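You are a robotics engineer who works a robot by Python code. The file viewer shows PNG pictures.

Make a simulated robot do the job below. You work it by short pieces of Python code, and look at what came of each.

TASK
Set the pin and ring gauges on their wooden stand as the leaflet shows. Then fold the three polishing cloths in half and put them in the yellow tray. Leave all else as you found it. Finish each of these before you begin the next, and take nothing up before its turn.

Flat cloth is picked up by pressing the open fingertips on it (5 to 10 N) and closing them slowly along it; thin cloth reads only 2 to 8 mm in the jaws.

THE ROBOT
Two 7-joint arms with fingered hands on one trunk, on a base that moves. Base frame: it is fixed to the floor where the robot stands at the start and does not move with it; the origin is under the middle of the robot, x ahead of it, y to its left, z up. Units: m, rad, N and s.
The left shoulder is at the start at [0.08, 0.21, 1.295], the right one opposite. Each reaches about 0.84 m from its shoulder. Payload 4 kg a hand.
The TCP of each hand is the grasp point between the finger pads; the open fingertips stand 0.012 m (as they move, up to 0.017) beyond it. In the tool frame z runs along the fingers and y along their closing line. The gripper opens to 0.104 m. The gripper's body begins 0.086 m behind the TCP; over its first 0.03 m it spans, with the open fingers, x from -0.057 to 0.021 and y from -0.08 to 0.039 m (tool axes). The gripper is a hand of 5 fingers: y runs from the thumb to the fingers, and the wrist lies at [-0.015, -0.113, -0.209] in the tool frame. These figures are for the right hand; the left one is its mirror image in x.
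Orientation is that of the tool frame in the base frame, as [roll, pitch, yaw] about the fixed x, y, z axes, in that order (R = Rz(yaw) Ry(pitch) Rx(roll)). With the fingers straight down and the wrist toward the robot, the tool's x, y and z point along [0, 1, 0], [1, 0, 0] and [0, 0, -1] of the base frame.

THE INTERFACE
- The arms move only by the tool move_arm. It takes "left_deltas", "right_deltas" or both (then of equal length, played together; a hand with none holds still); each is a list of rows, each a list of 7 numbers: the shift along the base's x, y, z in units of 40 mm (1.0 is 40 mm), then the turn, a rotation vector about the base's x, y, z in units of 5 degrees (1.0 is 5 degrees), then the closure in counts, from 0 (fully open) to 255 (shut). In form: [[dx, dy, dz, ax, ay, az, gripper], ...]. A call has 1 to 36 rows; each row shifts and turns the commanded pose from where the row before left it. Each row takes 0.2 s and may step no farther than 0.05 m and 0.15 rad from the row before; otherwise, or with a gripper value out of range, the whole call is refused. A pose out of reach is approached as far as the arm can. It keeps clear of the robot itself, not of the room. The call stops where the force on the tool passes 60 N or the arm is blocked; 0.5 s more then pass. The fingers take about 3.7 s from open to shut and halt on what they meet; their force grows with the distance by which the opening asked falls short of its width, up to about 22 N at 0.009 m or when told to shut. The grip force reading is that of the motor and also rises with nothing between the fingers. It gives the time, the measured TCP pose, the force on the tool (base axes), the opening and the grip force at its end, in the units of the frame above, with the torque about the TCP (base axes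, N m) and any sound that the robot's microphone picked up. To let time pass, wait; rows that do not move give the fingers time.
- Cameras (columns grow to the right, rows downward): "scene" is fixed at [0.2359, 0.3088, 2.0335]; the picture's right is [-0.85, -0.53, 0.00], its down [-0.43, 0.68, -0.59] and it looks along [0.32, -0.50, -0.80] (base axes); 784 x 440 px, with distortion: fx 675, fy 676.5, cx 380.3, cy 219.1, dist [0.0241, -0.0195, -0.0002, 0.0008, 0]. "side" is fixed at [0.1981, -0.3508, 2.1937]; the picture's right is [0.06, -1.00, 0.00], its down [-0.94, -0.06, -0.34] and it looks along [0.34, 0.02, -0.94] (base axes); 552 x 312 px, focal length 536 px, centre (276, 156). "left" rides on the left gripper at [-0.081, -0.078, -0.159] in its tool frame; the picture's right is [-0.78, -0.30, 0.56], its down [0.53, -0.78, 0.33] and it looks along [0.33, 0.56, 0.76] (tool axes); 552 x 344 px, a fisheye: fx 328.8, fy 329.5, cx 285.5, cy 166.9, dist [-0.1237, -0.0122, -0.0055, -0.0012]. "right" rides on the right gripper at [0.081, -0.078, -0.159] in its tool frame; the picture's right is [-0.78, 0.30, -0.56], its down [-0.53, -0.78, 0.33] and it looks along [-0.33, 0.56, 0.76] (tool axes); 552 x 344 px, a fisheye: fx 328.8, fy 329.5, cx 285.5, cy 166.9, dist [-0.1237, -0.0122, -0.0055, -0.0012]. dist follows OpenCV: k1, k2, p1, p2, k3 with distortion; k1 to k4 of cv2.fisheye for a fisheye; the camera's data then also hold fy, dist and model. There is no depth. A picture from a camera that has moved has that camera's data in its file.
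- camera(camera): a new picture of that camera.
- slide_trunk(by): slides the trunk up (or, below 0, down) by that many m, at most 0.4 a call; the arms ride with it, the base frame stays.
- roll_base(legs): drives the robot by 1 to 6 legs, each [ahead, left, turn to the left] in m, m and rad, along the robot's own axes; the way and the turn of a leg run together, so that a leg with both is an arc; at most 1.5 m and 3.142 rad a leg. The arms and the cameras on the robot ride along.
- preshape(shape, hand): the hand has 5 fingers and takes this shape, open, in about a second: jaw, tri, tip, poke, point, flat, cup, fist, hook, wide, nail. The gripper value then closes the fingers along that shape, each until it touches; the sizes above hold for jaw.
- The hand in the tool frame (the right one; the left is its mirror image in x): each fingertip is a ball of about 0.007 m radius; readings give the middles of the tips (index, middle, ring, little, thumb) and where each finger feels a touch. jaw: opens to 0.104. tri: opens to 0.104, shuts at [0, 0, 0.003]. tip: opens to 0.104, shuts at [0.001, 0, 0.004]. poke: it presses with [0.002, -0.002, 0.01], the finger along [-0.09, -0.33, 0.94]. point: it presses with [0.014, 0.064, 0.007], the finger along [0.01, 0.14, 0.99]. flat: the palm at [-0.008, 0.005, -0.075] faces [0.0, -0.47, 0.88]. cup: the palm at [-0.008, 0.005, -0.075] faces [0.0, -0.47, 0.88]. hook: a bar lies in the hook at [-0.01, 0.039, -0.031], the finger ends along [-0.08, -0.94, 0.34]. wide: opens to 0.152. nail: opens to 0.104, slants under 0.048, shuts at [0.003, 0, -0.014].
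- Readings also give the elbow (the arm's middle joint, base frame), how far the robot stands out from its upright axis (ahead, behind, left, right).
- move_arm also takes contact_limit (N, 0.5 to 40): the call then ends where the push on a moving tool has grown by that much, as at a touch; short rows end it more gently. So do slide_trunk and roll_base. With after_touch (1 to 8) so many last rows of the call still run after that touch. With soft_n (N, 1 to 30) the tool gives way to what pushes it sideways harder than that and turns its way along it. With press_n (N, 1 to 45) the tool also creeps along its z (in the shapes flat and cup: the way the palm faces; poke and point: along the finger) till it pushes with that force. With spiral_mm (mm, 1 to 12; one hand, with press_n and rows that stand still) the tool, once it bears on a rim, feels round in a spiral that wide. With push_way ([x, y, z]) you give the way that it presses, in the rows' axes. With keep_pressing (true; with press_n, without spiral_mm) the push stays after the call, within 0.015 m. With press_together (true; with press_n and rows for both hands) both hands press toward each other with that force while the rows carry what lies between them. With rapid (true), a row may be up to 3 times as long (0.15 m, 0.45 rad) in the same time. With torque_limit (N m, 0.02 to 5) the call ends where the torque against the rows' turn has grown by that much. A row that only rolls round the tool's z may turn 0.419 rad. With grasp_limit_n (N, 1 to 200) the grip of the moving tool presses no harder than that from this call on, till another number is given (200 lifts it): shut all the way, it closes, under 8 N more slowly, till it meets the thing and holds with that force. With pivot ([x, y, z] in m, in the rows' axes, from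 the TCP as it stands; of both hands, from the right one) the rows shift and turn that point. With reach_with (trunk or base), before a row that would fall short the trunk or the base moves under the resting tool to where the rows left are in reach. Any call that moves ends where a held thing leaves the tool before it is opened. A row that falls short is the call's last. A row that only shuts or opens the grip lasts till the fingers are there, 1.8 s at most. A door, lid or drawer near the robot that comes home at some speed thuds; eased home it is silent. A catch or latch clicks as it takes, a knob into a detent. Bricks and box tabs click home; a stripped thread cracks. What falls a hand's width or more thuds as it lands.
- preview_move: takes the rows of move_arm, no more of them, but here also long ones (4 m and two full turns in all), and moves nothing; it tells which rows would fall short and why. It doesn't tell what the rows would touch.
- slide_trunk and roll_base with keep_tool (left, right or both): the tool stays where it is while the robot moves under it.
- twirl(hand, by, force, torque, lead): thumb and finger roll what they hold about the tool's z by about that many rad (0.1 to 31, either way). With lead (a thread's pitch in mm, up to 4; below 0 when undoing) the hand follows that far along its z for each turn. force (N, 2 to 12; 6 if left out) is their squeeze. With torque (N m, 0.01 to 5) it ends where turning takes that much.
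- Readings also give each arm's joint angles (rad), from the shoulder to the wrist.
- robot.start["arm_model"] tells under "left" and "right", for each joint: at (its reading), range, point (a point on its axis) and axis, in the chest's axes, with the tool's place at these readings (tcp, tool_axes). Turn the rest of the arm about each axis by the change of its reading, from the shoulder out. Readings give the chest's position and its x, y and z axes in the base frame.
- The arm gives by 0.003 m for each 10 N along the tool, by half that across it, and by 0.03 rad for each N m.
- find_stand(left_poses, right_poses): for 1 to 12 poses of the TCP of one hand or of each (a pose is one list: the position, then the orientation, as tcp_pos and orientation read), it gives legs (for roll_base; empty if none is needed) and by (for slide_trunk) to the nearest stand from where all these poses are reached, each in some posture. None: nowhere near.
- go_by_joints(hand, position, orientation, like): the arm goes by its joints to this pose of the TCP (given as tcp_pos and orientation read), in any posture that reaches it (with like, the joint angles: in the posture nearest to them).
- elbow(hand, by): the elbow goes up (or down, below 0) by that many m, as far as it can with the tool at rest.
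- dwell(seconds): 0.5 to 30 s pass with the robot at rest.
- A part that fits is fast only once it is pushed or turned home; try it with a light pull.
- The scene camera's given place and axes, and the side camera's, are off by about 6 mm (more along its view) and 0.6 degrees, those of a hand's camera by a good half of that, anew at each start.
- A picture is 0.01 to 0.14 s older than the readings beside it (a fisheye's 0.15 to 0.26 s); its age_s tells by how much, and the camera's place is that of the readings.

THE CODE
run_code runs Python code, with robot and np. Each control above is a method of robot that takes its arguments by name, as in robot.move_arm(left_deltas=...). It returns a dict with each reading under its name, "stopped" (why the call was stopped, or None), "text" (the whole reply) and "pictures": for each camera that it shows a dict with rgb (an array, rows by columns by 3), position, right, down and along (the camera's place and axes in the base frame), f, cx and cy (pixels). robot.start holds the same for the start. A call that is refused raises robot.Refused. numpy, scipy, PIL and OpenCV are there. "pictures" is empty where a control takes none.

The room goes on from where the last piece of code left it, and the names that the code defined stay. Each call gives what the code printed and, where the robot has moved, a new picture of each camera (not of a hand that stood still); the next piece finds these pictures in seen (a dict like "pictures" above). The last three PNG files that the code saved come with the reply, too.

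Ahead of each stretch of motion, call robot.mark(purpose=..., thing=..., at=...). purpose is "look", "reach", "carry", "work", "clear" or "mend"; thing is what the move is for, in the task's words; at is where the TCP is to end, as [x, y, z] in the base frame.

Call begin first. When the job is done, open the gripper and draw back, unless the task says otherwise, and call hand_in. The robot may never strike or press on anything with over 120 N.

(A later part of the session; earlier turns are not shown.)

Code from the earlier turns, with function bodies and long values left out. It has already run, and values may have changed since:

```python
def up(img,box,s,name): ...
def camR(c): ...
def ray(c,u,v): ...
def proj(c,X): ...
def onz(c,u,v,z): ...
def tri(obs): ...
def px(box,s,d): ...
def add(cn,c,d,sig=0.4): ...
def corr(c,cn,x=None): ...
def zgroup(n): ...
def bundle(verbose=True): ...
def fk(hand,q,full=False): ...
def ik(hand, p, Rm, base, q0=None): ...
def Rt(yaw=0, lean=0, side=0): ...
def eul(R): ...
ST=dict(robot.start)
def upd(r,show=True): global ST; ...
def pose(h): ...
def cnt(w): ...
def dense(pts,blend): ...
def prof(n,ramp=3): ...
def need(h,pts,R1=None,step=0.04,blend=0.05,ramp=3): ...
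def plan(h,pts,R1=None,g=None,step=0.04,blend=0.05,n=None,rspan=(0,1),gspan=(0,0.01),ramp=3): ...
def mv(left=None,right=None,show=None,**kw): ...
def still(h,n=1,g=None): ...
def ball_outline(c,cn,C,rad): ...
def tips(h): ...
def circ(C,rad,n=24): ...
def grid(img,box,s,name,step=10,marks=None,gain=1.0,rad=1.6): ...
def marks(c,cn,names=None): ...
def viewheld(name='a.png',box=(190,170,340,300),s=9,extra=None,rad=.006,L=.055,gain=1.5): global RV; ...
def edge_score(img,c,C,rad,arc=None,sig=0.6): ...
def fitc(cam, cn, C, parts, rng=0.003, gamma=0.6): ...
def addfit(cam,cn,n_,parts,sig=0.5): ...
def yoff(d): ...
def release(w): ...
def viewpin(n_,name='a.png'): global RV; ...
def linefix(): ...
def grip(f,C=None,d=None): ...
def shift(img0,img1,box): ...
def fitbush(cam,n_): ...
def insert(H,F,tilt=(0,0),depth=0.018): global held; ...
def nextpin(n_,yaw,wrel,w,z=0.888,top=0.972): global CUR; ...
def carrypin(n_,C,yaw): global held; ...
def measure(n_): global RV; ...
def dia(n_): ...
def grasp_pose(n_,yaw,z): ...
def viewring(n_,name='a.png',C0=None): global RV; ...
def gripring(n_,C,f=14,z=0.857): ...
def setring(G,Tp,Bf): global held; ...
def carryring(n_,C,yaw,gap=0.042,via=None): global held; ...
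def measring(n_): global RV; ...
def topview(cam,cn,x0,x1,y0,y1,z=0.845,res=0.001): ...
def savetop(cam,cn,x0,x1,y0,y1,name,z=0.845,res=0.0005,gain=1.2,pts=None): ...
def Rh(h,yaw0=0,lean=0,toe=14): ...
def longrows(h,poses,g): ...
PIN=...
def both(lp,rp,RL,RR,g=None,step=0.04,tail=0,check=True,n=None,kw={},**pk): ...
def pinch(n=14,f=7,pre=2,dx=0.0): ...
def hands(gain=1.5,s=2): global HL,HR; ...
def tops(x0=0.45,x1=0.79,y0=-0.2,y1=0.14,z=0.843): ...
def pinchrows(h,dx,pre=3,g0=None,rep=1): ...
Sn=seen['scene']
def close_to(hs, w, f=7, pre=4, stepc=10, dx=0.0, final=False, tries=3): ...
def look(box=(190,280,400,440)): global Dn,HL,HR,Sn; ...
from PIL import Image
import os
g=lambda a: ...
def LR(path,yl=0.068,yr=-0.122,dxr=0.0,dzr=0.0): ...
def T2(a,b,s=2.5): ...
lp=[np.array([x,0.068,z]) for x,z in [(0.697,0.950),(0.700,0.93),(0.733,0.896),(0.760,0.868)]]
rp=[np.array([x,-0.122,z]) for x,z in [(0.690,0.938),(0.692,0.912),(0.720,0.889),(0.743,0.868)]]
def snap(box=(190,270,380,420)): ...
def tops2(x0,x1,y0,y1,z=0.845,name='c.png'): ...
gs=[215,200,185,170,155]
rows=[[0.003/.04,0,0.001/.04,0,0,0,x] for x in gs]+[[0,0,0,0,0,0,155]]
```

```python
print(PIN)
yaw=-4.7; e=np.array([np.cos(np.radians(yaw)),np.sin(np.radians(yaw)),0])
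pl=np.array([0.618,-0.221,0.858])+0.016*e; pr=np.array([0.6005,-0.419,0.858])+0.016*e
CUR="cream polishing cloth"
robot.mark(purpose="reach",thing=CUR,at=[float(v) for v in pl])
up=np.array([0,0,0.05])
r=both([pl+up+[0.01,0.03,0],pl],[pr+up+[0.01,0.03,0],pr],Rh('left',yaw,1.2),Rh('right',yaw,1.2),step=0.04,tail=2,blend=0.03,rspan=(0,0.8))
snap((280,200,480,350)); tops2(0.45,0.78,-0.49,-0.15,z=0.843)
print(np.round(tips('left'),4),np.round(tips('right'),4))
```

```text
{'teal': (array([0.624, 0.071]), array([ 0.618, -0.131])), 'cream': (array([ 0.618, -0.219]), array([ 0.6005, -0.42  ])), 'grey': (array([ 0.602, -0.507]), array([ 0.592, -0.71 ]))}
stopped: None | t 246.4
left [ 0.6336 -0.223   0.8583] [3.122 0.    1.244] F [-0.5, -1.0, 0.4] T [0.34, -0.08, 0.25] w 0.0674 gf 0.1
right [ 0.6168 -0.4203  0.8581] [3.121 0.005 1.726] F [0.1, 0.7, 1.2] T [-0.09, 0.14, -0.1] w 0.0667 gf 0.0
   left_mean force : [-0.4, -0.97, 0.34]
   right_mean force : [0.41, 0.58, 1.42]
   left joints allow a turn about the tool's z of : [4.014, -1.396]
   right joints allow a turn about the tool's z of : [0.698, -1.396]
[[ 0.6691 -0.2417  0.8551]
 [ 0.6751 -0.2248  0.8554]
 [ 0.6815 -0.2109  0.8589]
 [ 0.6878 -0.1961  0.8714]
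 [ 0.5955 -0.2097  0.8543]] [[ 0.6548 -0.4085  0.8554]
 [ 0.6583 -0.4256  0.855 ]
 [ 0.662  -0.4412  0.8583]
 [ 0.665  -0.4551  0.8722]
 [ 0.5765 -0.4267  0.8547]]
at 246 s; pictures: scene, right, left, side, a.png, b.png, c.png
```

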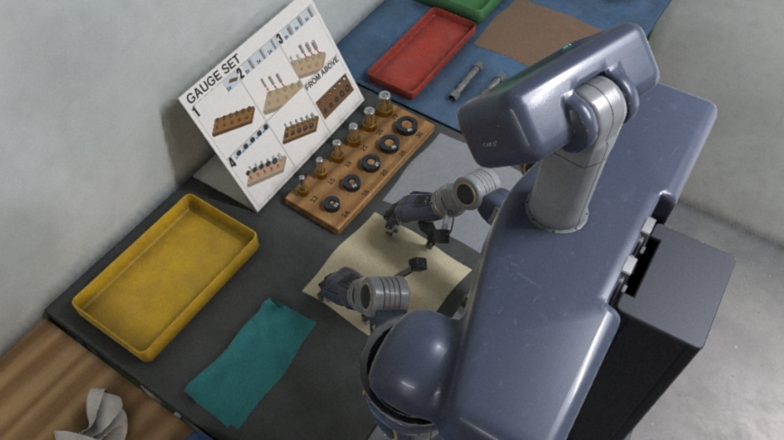

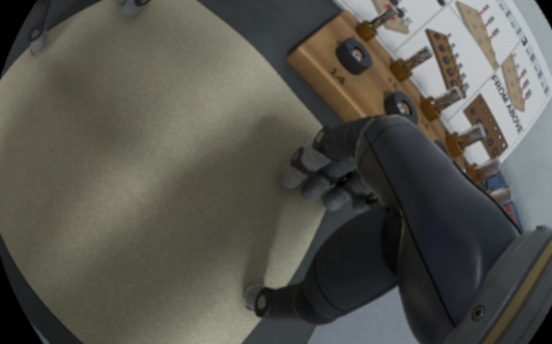

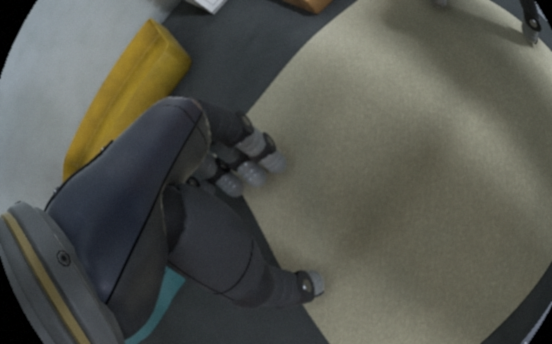

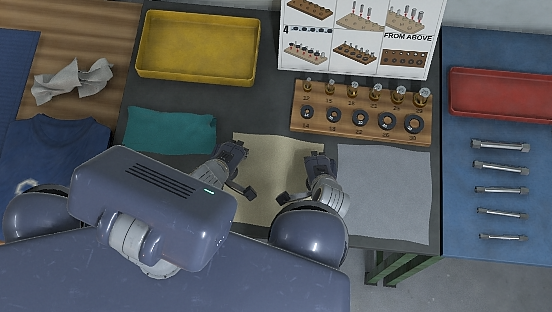

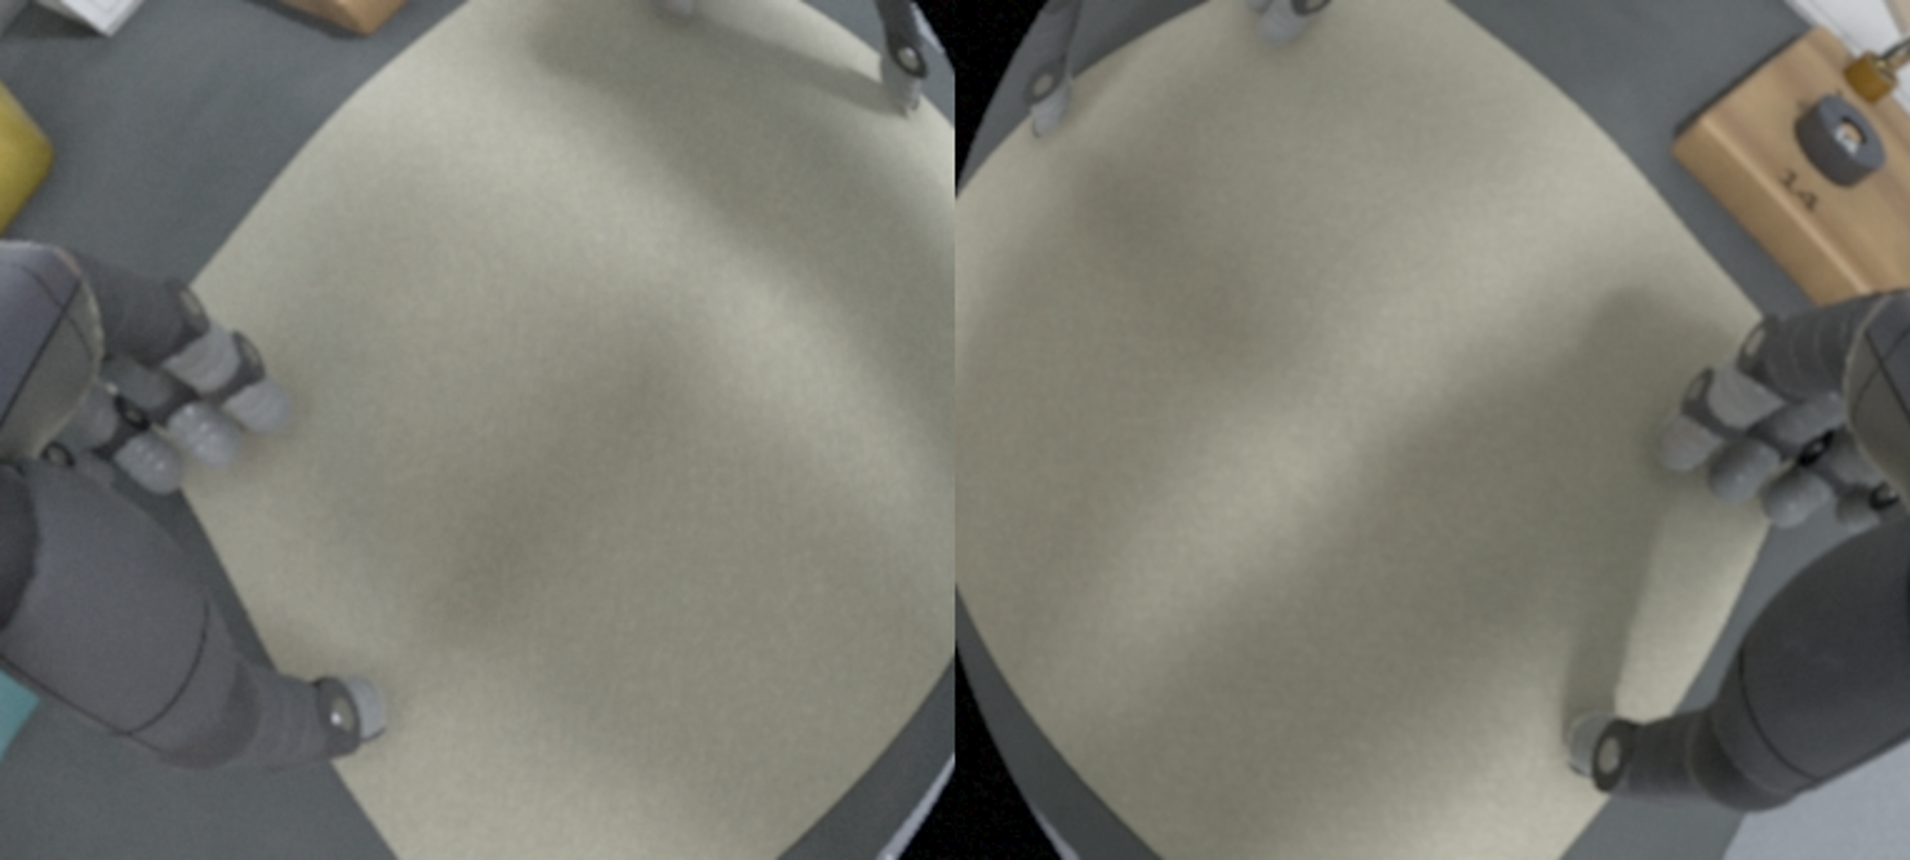

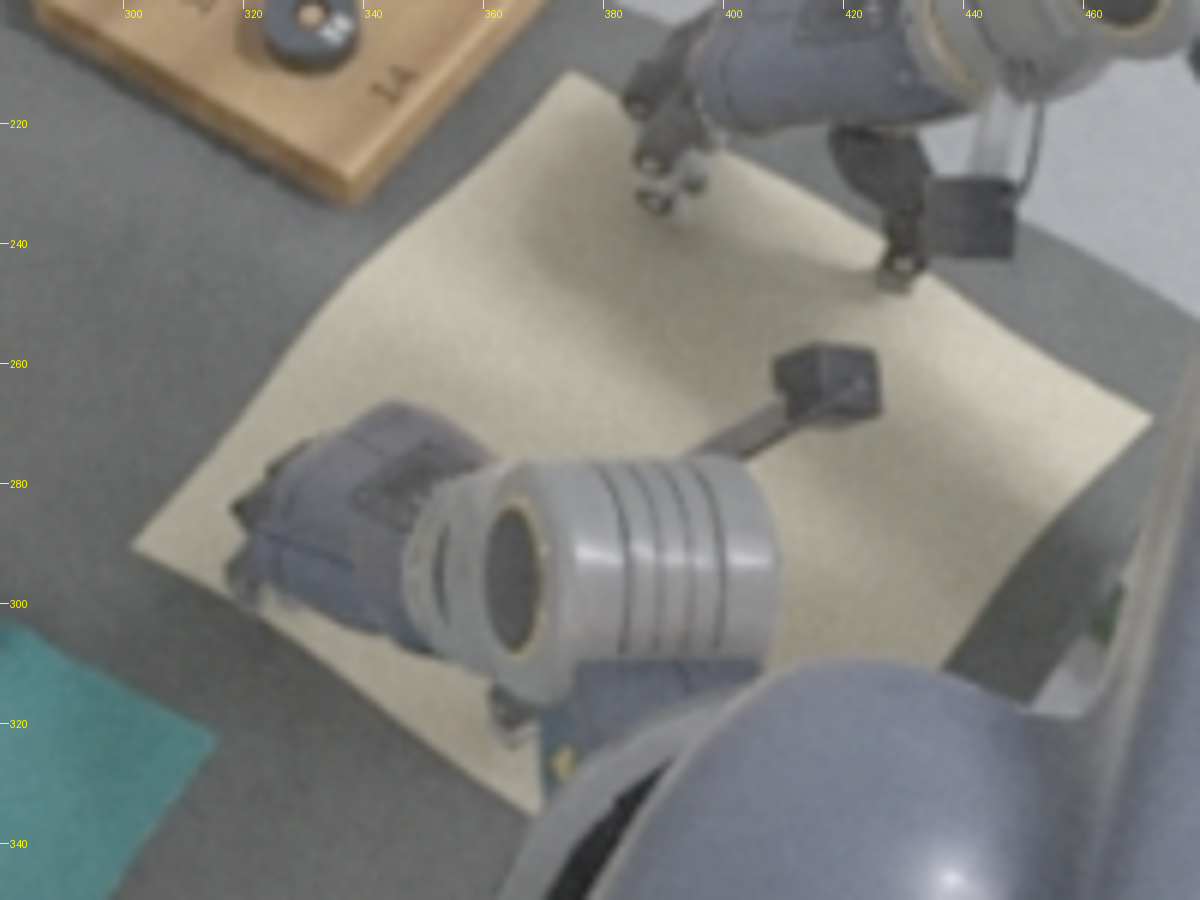

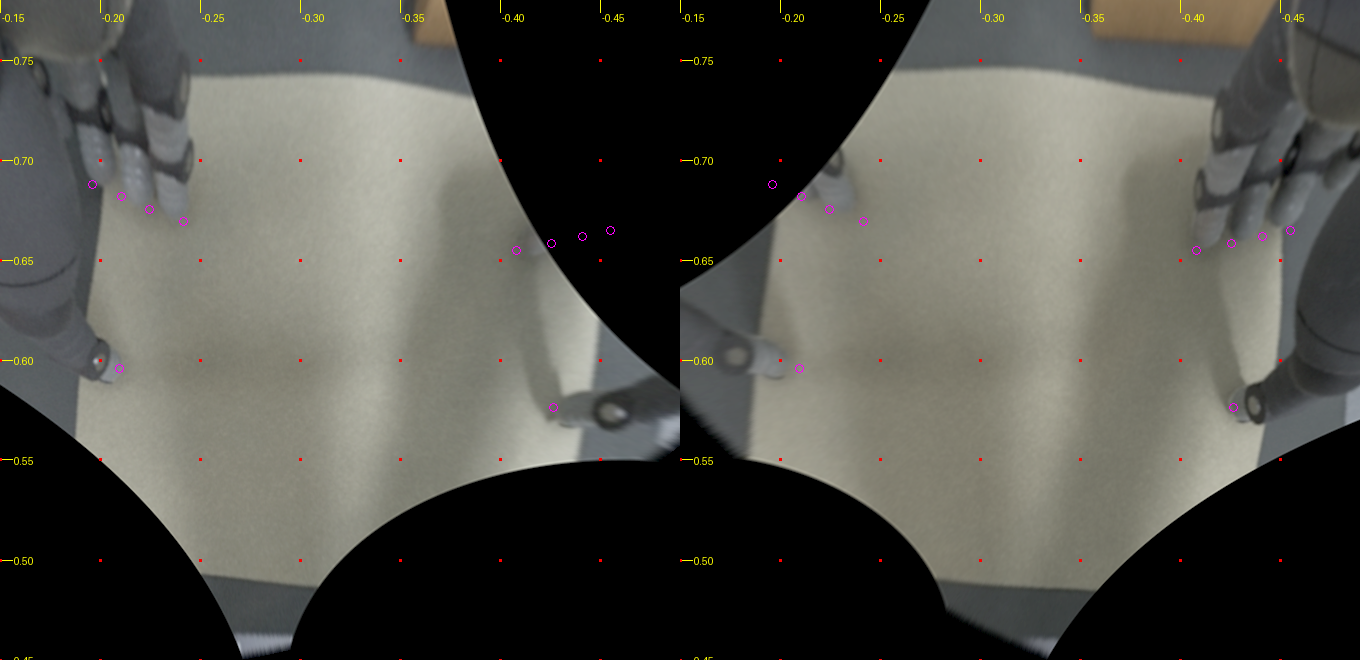

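```python
r=close_to(['left','right'],0,f=7,pre=5)
print(r['text'][-900:])
snap((280,200,480,350)); tops2(0.45,0.78,-0.49,-0.15,z=0.843)
```

```text
stopped: stopped in row 8 (right hand): the held thing left the tool; the commanded pose is now the measured one | t 248.8
left [ 0.6353 -0.2237  0.8527] [3.124 0.    1.244] F [1.8, -1.3, 1.8] T [0.3, 0.14, 0.14] w 0.0594 gf 0.1
right [ 0.617  -0.4199  0.8531] [3.126 0.005 1.726] F [2.2, 0.1, 4.0] T [0.0, 0.28, 0.02] w 0.0565 gf 0.1
   left_mean force : [-0.1, -0.64, 4.84]
   right_mean force : [-0.16, 0.55, 3.88]
   left joints allow a turn about the tool's z of : [4.014, -1.396]
   right joints allow a turn about the tool's z of : [0.698, -1.396]
   stopped in row 8 (right hand) : the held thing left the tool; the commanded pose is now the measured one
stopped: stopped in row 4 (left hand): the held thing left the tool; the commanded pose is now the measured one | t 250.8
left [ 0.6331 -0.2238  0.8524] [3.138 0.002 1.243] F [0.6, -1.6, 3.5] T [0.43, 0.19, 0.02] w 0.05 gf 0.1
right [ 0.6162 -0.4206  0.8518] [3.131 0.005 1.728] F [0.4, 1.3, 2.1] T [-0.09, 0.24, -0.1] w 0.0316 gf 8.0
   left_mean force : [-0.06, -0.96, 7.12]
   right_mean force : [-0.61, -0.55, 7.17]
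   left joints allow a turn about the tool's z of : [4.014, -1.396]
   right joints allow a turn about the tool's z of : [0.698, -1.396]
   stopped in row 4 (left hand) : the held thing left the tool; the commanded pose is now the measured one
stopped: stopped in row 4 (left hand): the held thing left the tool; the commanded pose is now the measured one | t 252.8
left [ 0.6351 -0.2249  0.8522] [3.128 0.002 1.243] F [1.8, -3.1, 2.4] T [0.35, 0.01, 0.12] w 0.0394 gf 0.2
right [ 0.6158 -0.4204  0.851 ] [3.128 0.005 1.726] F [0.6, 0.3, 3.9] T [-0.01, 0.07, -0.03] w 0.0236 gf 8.5
   left_mean force : [0.57, -1.07, 5.72]
   right_mean force : [0.5, 0.98, 6.44]
   left joints allow a turn about the tool's z of : [4.014, -1.396]
   right joints allow a turn about the tool's z of : [0.698, -1.396]
   stopped in row 4 (left hand) : the held thing left the tool; the commanded pose is now the measured one
0.6, 0.3, 3.9]
right_mean force: [0.5, 0.98, 6.44]
right_wrist_torque: [-0.01, 0.07, -0.03]
right_gripper_width: 0.0236
right_grasp_force: 8.5
right_shape: jaw
right_fingertips: [[0.006, 0.0134, 0.0019], [-0.0111, 0.018, 0.0023], [-0.0273, 0.0152, -0.0002], [-0.043, 0.0174, -0.012], [0.001, -0.0086, -0.0003]]
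right_joint angles: [0.147, -0.449, 0.152, 2.035, 0.379, -1.0, -0.536]
right_elbow: [0.214, -0.368, 1.033]
left joints allow a turn about the tool's z of: [4.014, -1.396]
right joints allow a turn about the tool's z of: [0.698, -1.396]
trunk travel left (down, up): [-0.67, 0.17]
robot x, y, heading: [0.2791, -0.1823, -0.01]
stands out: [0.42, 0.27, 0.3, 0.32]
chest position: [0.2824, -0.1835, 1.2947]
chest axes: [[1.0, -0.0045, -0.001], [0.0045, 1.0, 0.0004], [0.001, -0.0004, 1.0]]
stopped in row 4 (left hand): the held thing left the tool; the commanded pose is now the measured one
at 253 s; pictures: scene, right, left, side, a.png, b.png, c.png
```

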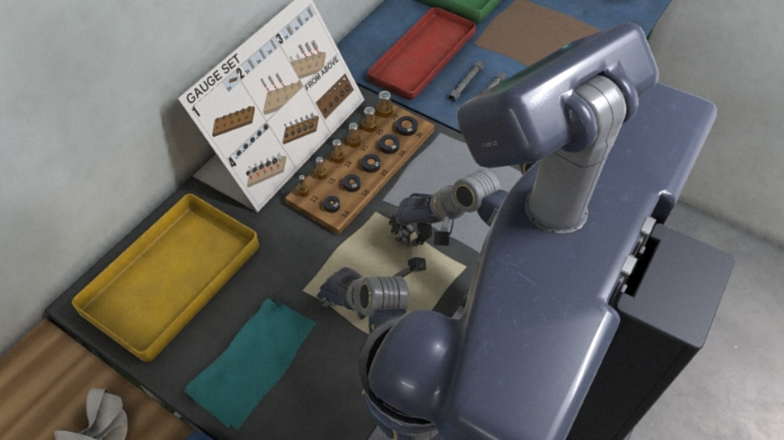

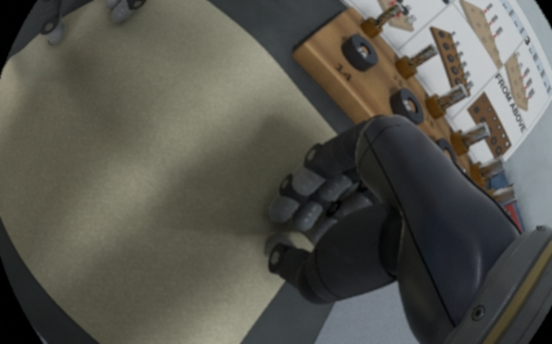

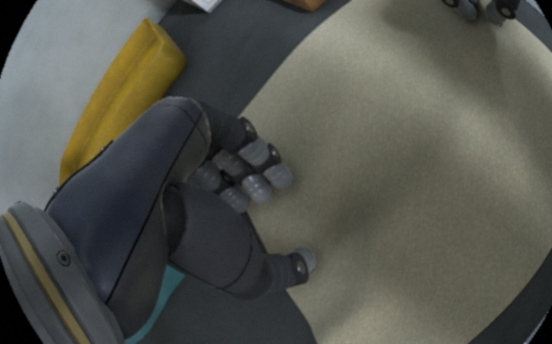

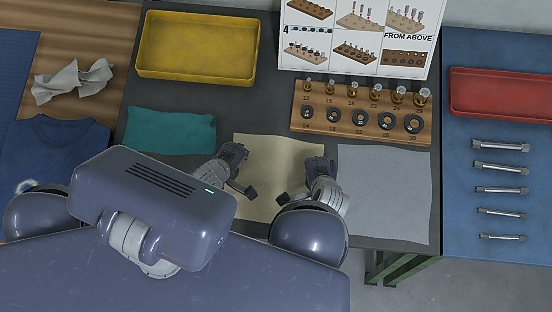

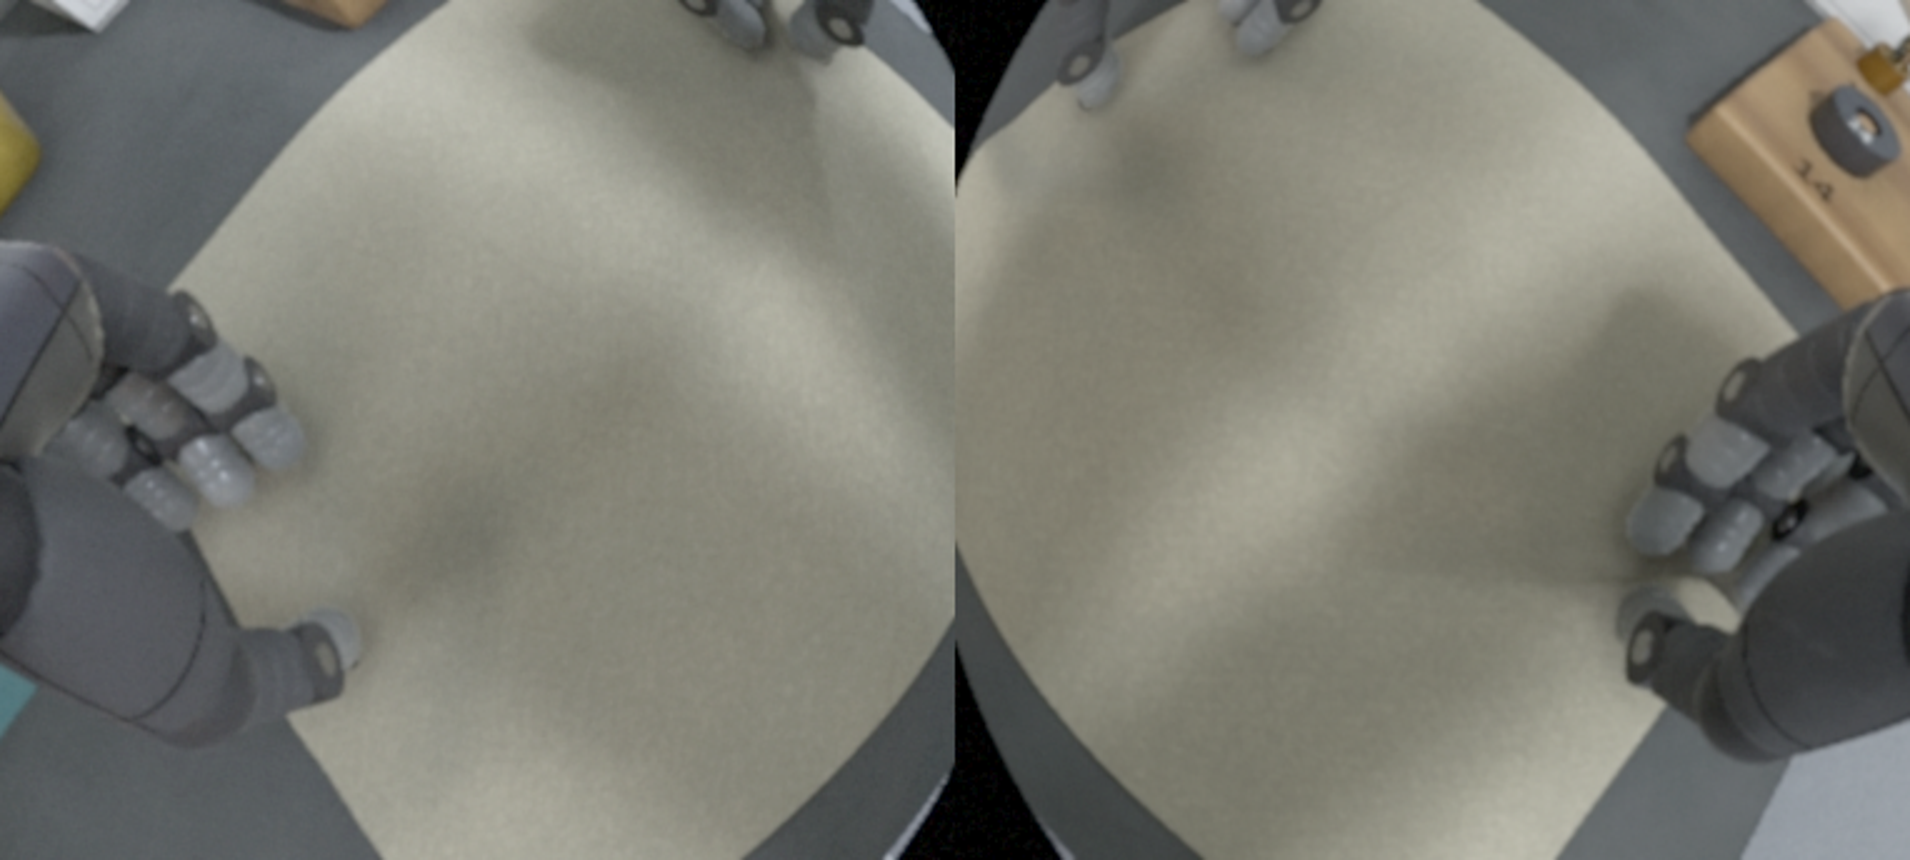

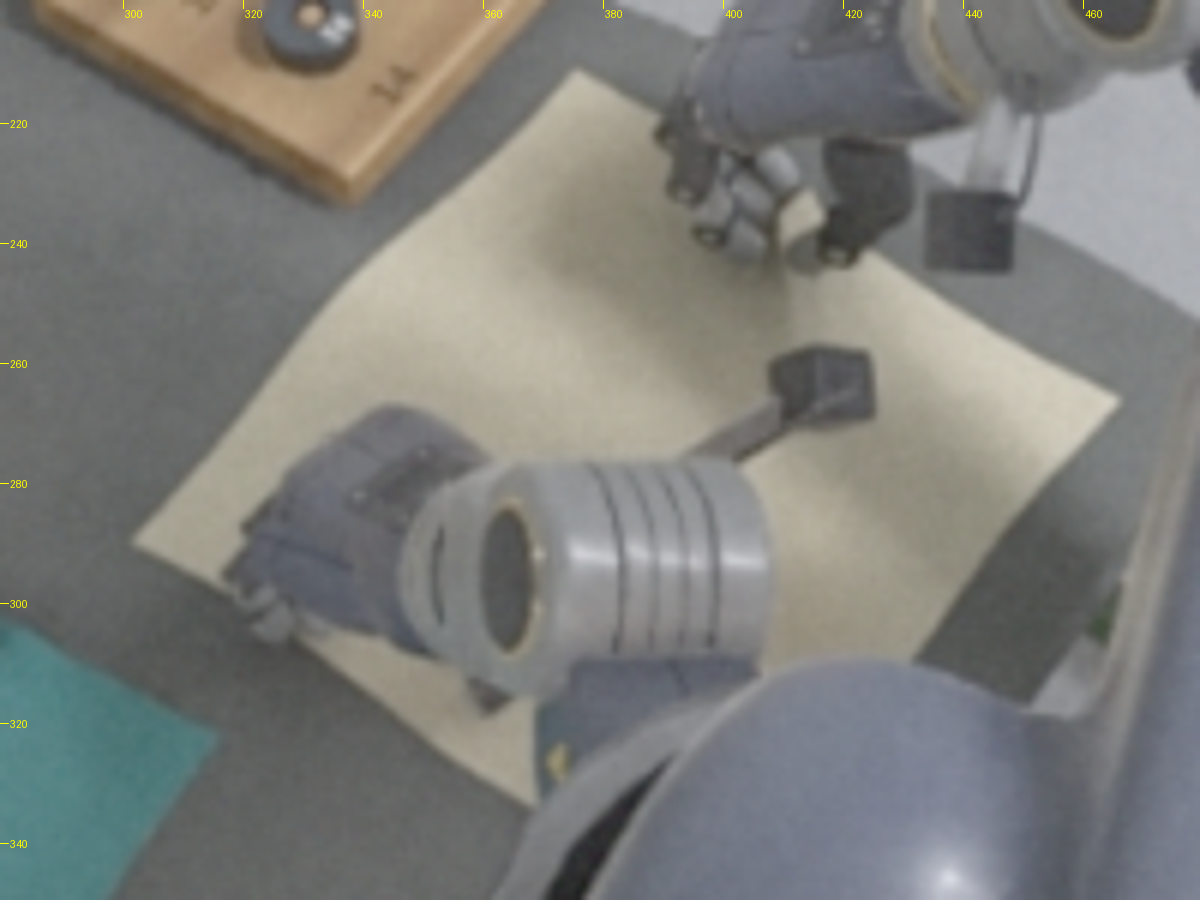

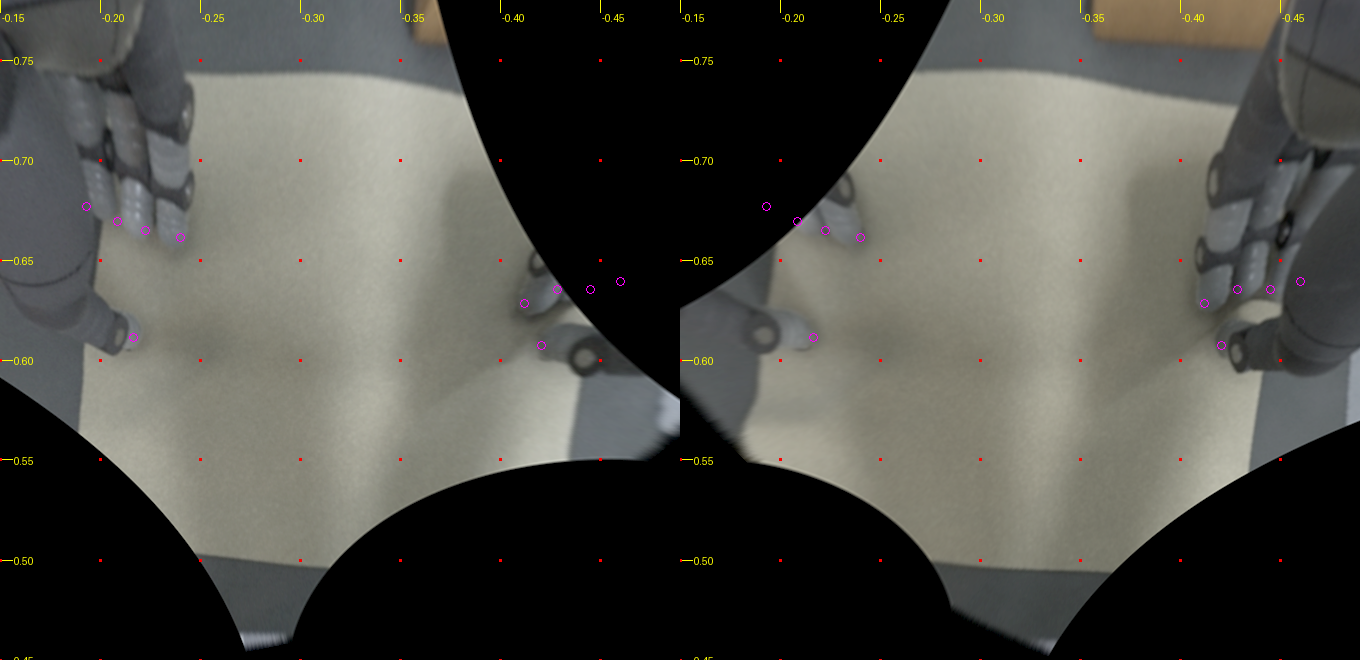

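```python
def shut(hs,f=7,pre=2,n=6,dx=0.0,tries=3):
    for k in range(tries):
        rows={h:[[0,0,0,0,0,0,min(255,round(cnt(ST[h+'_gripper_width'])))]]*pre+[[dx/n/.04,0,0,0,0,0,255]]*n for h in hs}
        r=mv(rows.get('left'),rows.get('right'),press_n=f)
        if not r['stopped'] or 'left the tool' not in r['stopped']: break
        pre=1
    return r
r=shut(['left','right'])
snap((280,200,480,350)); tops2(0.45,0.78,-0.49,-0.15,z=0.843)
```

```text
stopped: stopped in row 3 (left hand): the held thing left the tool; the commanded pose is now the measured one | t 255.0
left [ 0.6342 -0.2244  0.8519] [3.126 0.002 1.243] F [0.2, -0.7, 6.1] T [0.37, -0.07, -0.03] w 0.013 gf 0.1
right [ 0.6163 -0.42    0.8536] [3.129 0.005 1.726] F [-0.4, 1.6, 3.0] T [-0.01, -0.12, -0.18] w 0.0 gf 0.0
   left_mean force : [-0.88, -1.44, 6.3]
   left_touch : [None, None, None, None, [-0.0047, -0.0138, 0.0122]]
   right_mean force : [0.5, 0.86, 8.28]
   left joints allow a turn about the tool's z of : [4.014, -1.396]
   right joints allow a turn about the tool's z of : [0.698, -1.396]
   stopped in row 3 (left hand) : the held thing left the tool; the commanded pose is now the measured one
stopped: stopped in row 4 (right hand): the force on the tool passed its limit at 91 N (the readings are from after the stop); the commanded pose is now the measured one | t 257.8
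left [ 0.6337 -0.2255  0.8523] [3.126 0.007 1.241] F [-0.7, -2.2, 2.2] T [0.07, -0.12, 0.1] w 0.0 gf 21.4
right [ 0.6176 -0.4195  0.8531] [3.126 0.009 1.729] F [2.0, 2.0, 3.4] T [0.0, -0.19, -0.23] w 0.0 gf 22.4
   left_mean force : [1.15, -2.51, 6.92]
   right_mean force : [-0.97, 1.51, 5.91]
   left joints allow a turn about the tool's z of : [4.014, -1.396]
   right joints allow a turn about the tool's z of : [0.698, -1.396]
   stops so far : 1, the hardest at 91 N
   stopped in row 4 (right hand) : the force on the tool passed its limit at 91 N (the readings are from after the stop); the commanded pose is now the measured one
at 258 s; hardest force stop 91 N; pictures: scene, right, left, side, a.png, b.png, c.png
```

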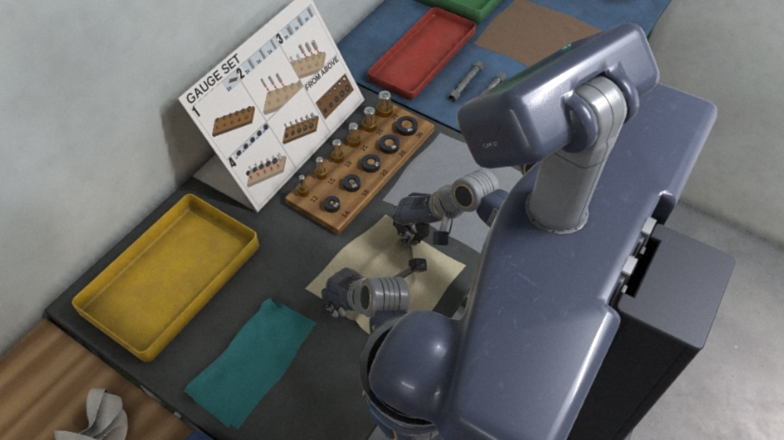

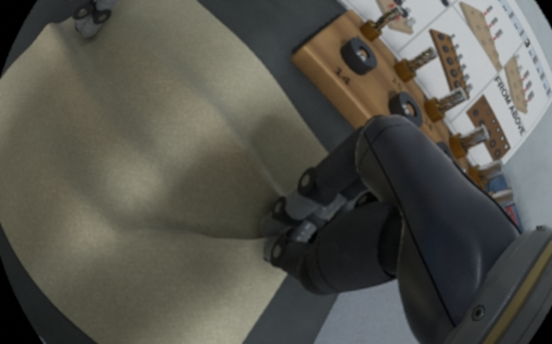

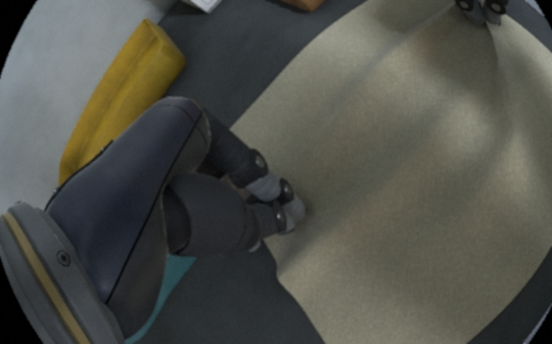

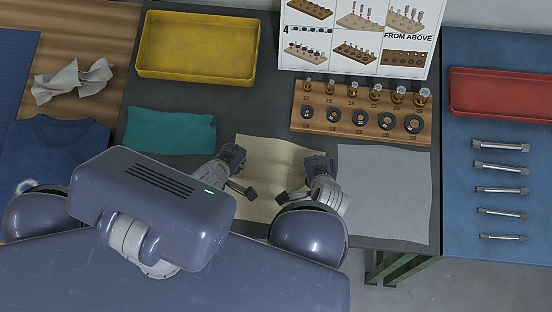

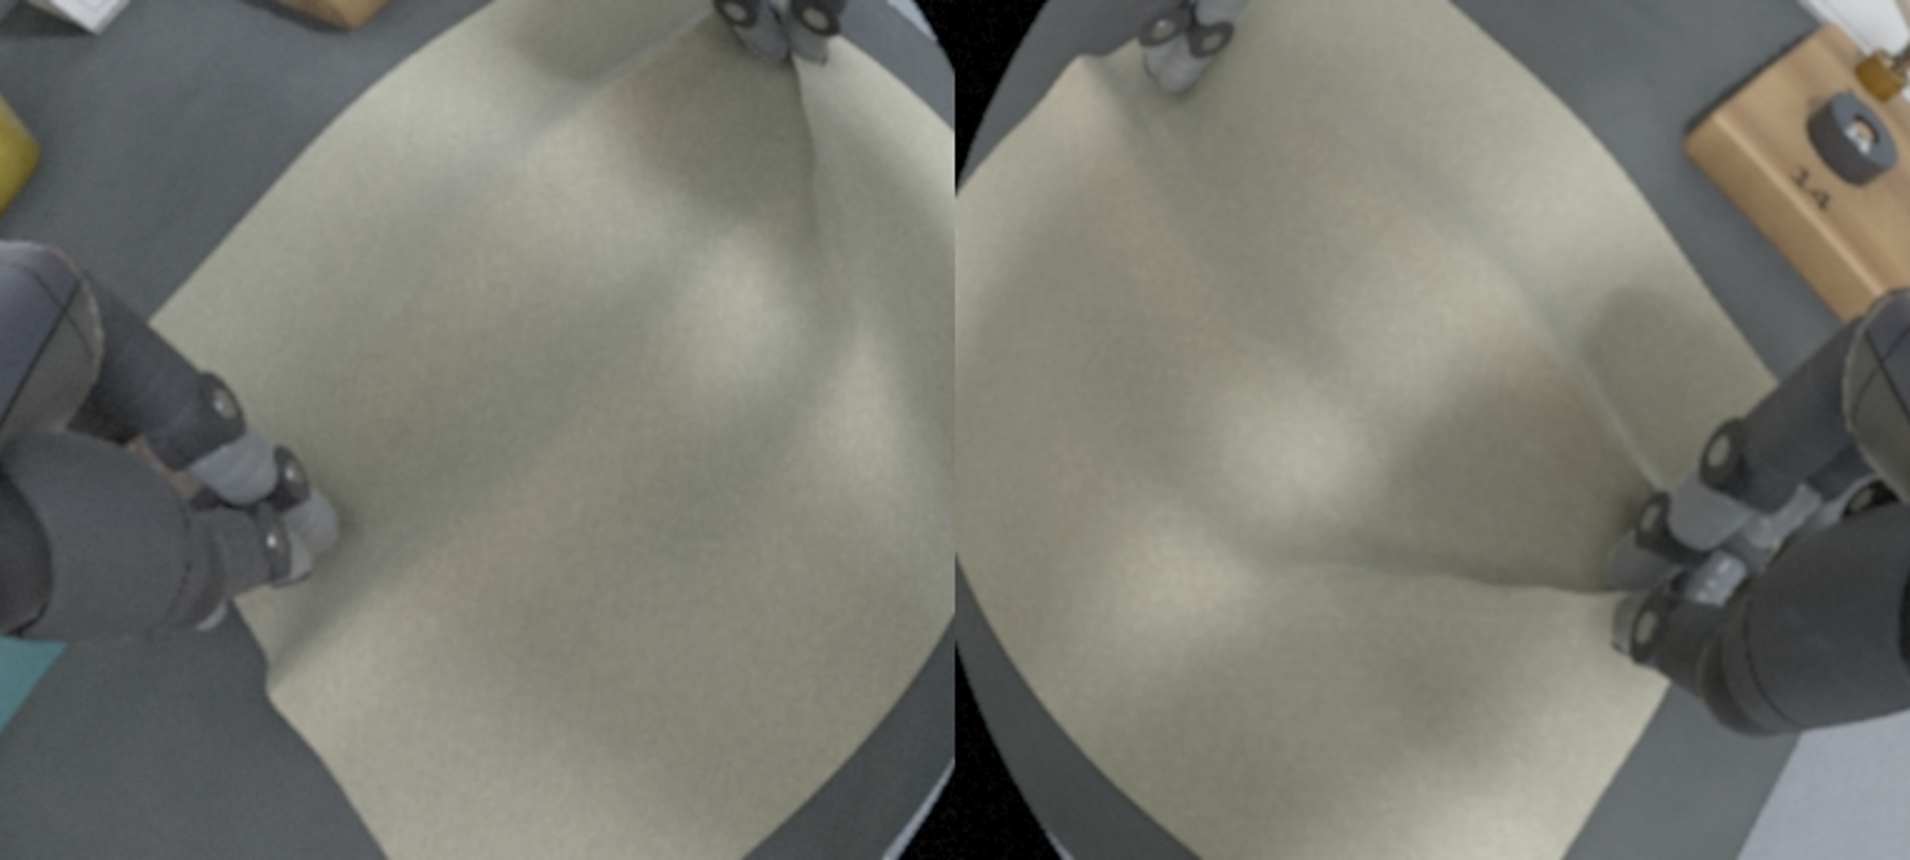

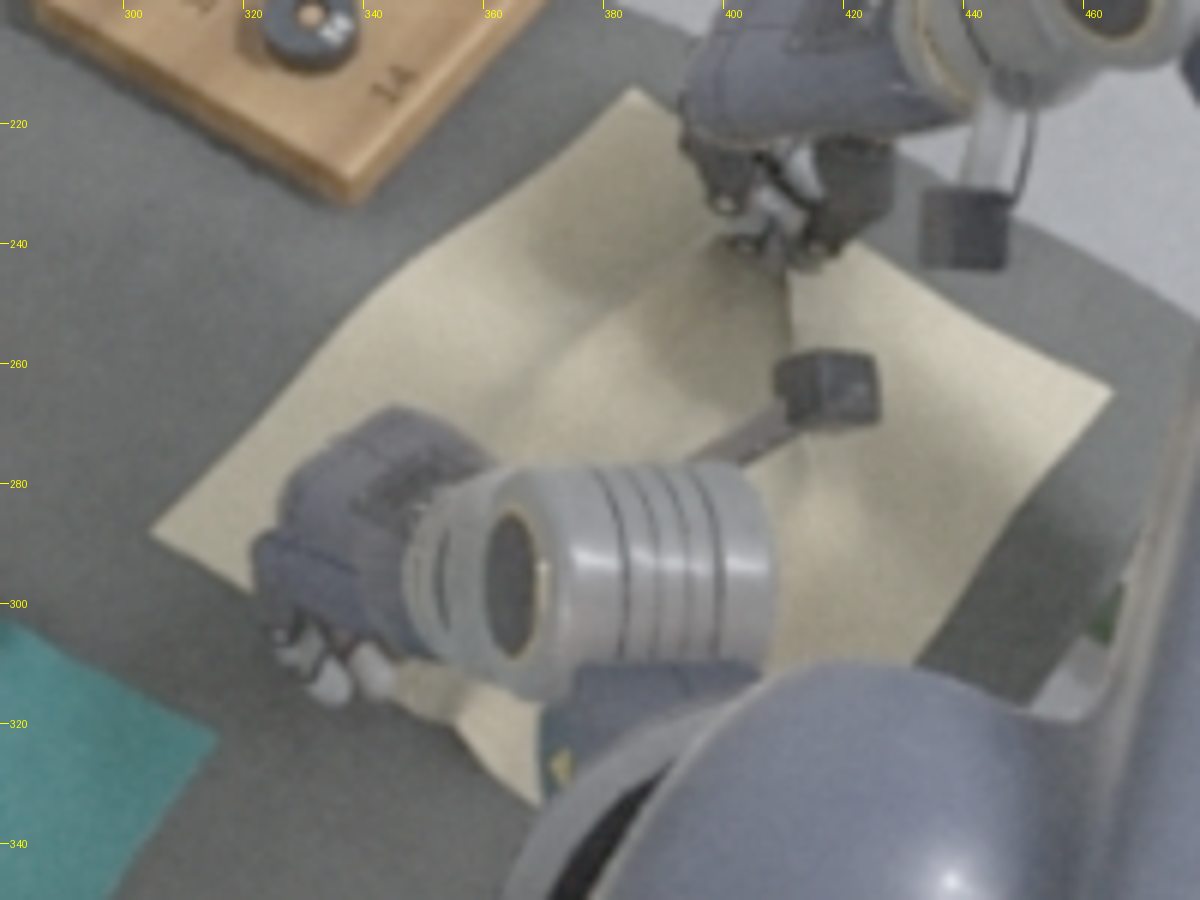

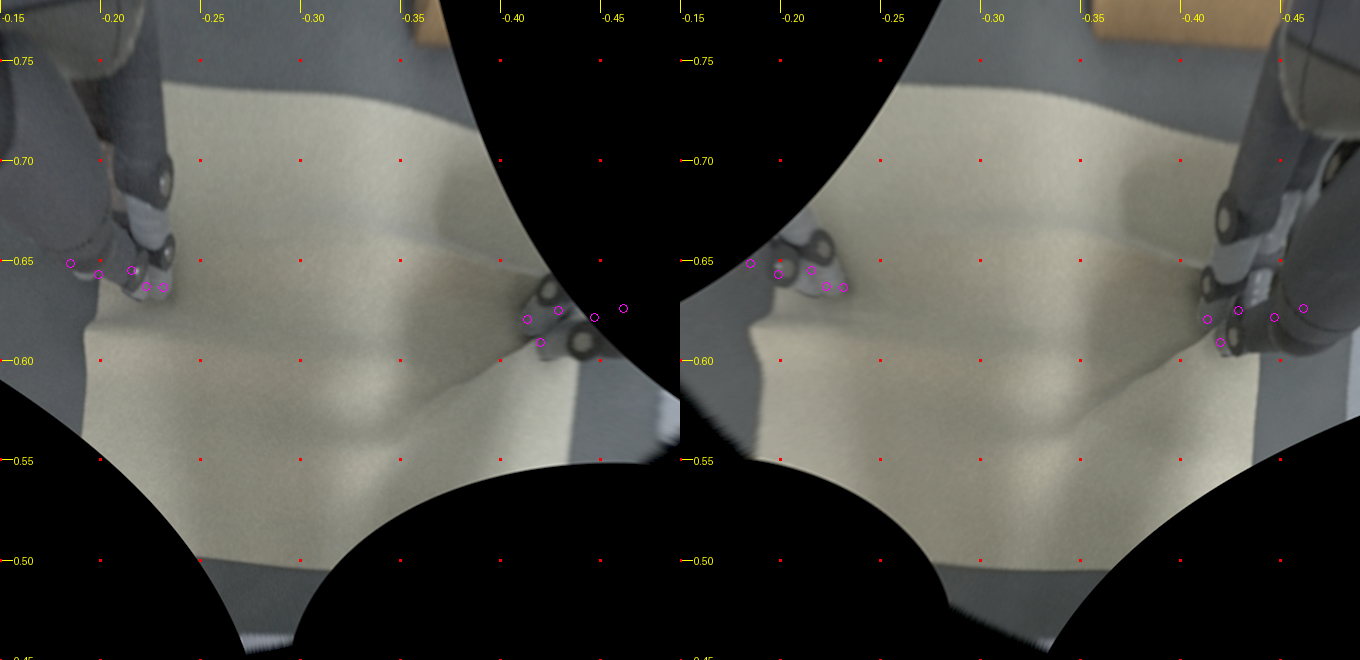

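```python
robot.mark(purpose="mend",thing=CUR,at=[0.613,-0.222,0.868])
p=pose('left')[0]; q=pose('right')[0]
g1=round(cnt(0.052))
lr=[[0,0,0.008/.04,0,0,0,255],[0,0,0.010/.04,0,0,0,255]]+[[-0.021/5/.04,0.003/5/.04,0.001/.04,0,0,0,x] for x in np.linspace(235,g1,5).round()]+[[0,0,0,0,0,0,g1]]*3
rr=[[0,0,0.006/.04,0,0,0,255],[0,0,0.006/.04,0,0,0,255]]+[[0,0,0.001/.04,0,0,0,255]]*5+[[0,0,0,0,0,0,255]]*3
r=mv(lr,rr)
snap((280,200,480,350)); tops2(0.45,0.78,-0.49,-0.15,z=0.843)
```

```text
stopped: None | t 260.3
left [ 0.6127 -0.2226  0.8747] [3.126 0.005 1.241] F [1.1, -0.7, 0.7] T [0.19, 0.21, 0.0] w 0.0508 gf 0.0
right [ 0.618  -0.42    0.8692] [3.126 0.009 1.728] F [-0.7, 1.5, -0.3] T [-0.05, -0.19, -0.15] w 0.0 gf 22.2
   left_mean force : [1.2, -0.61, 0.71]
   right_mean force : [-0.65, 1.46, -0.25]
   left joints allow a turn about the tool's z of : [4.189, -1.222]
   right joints allow a turn about the tool's z of : [1.745, -1.222]
   stops so far : 1, the hardest at 91 N
at 260 s; pictures: scene, right, left, side, a.png, b.png, c.png
```

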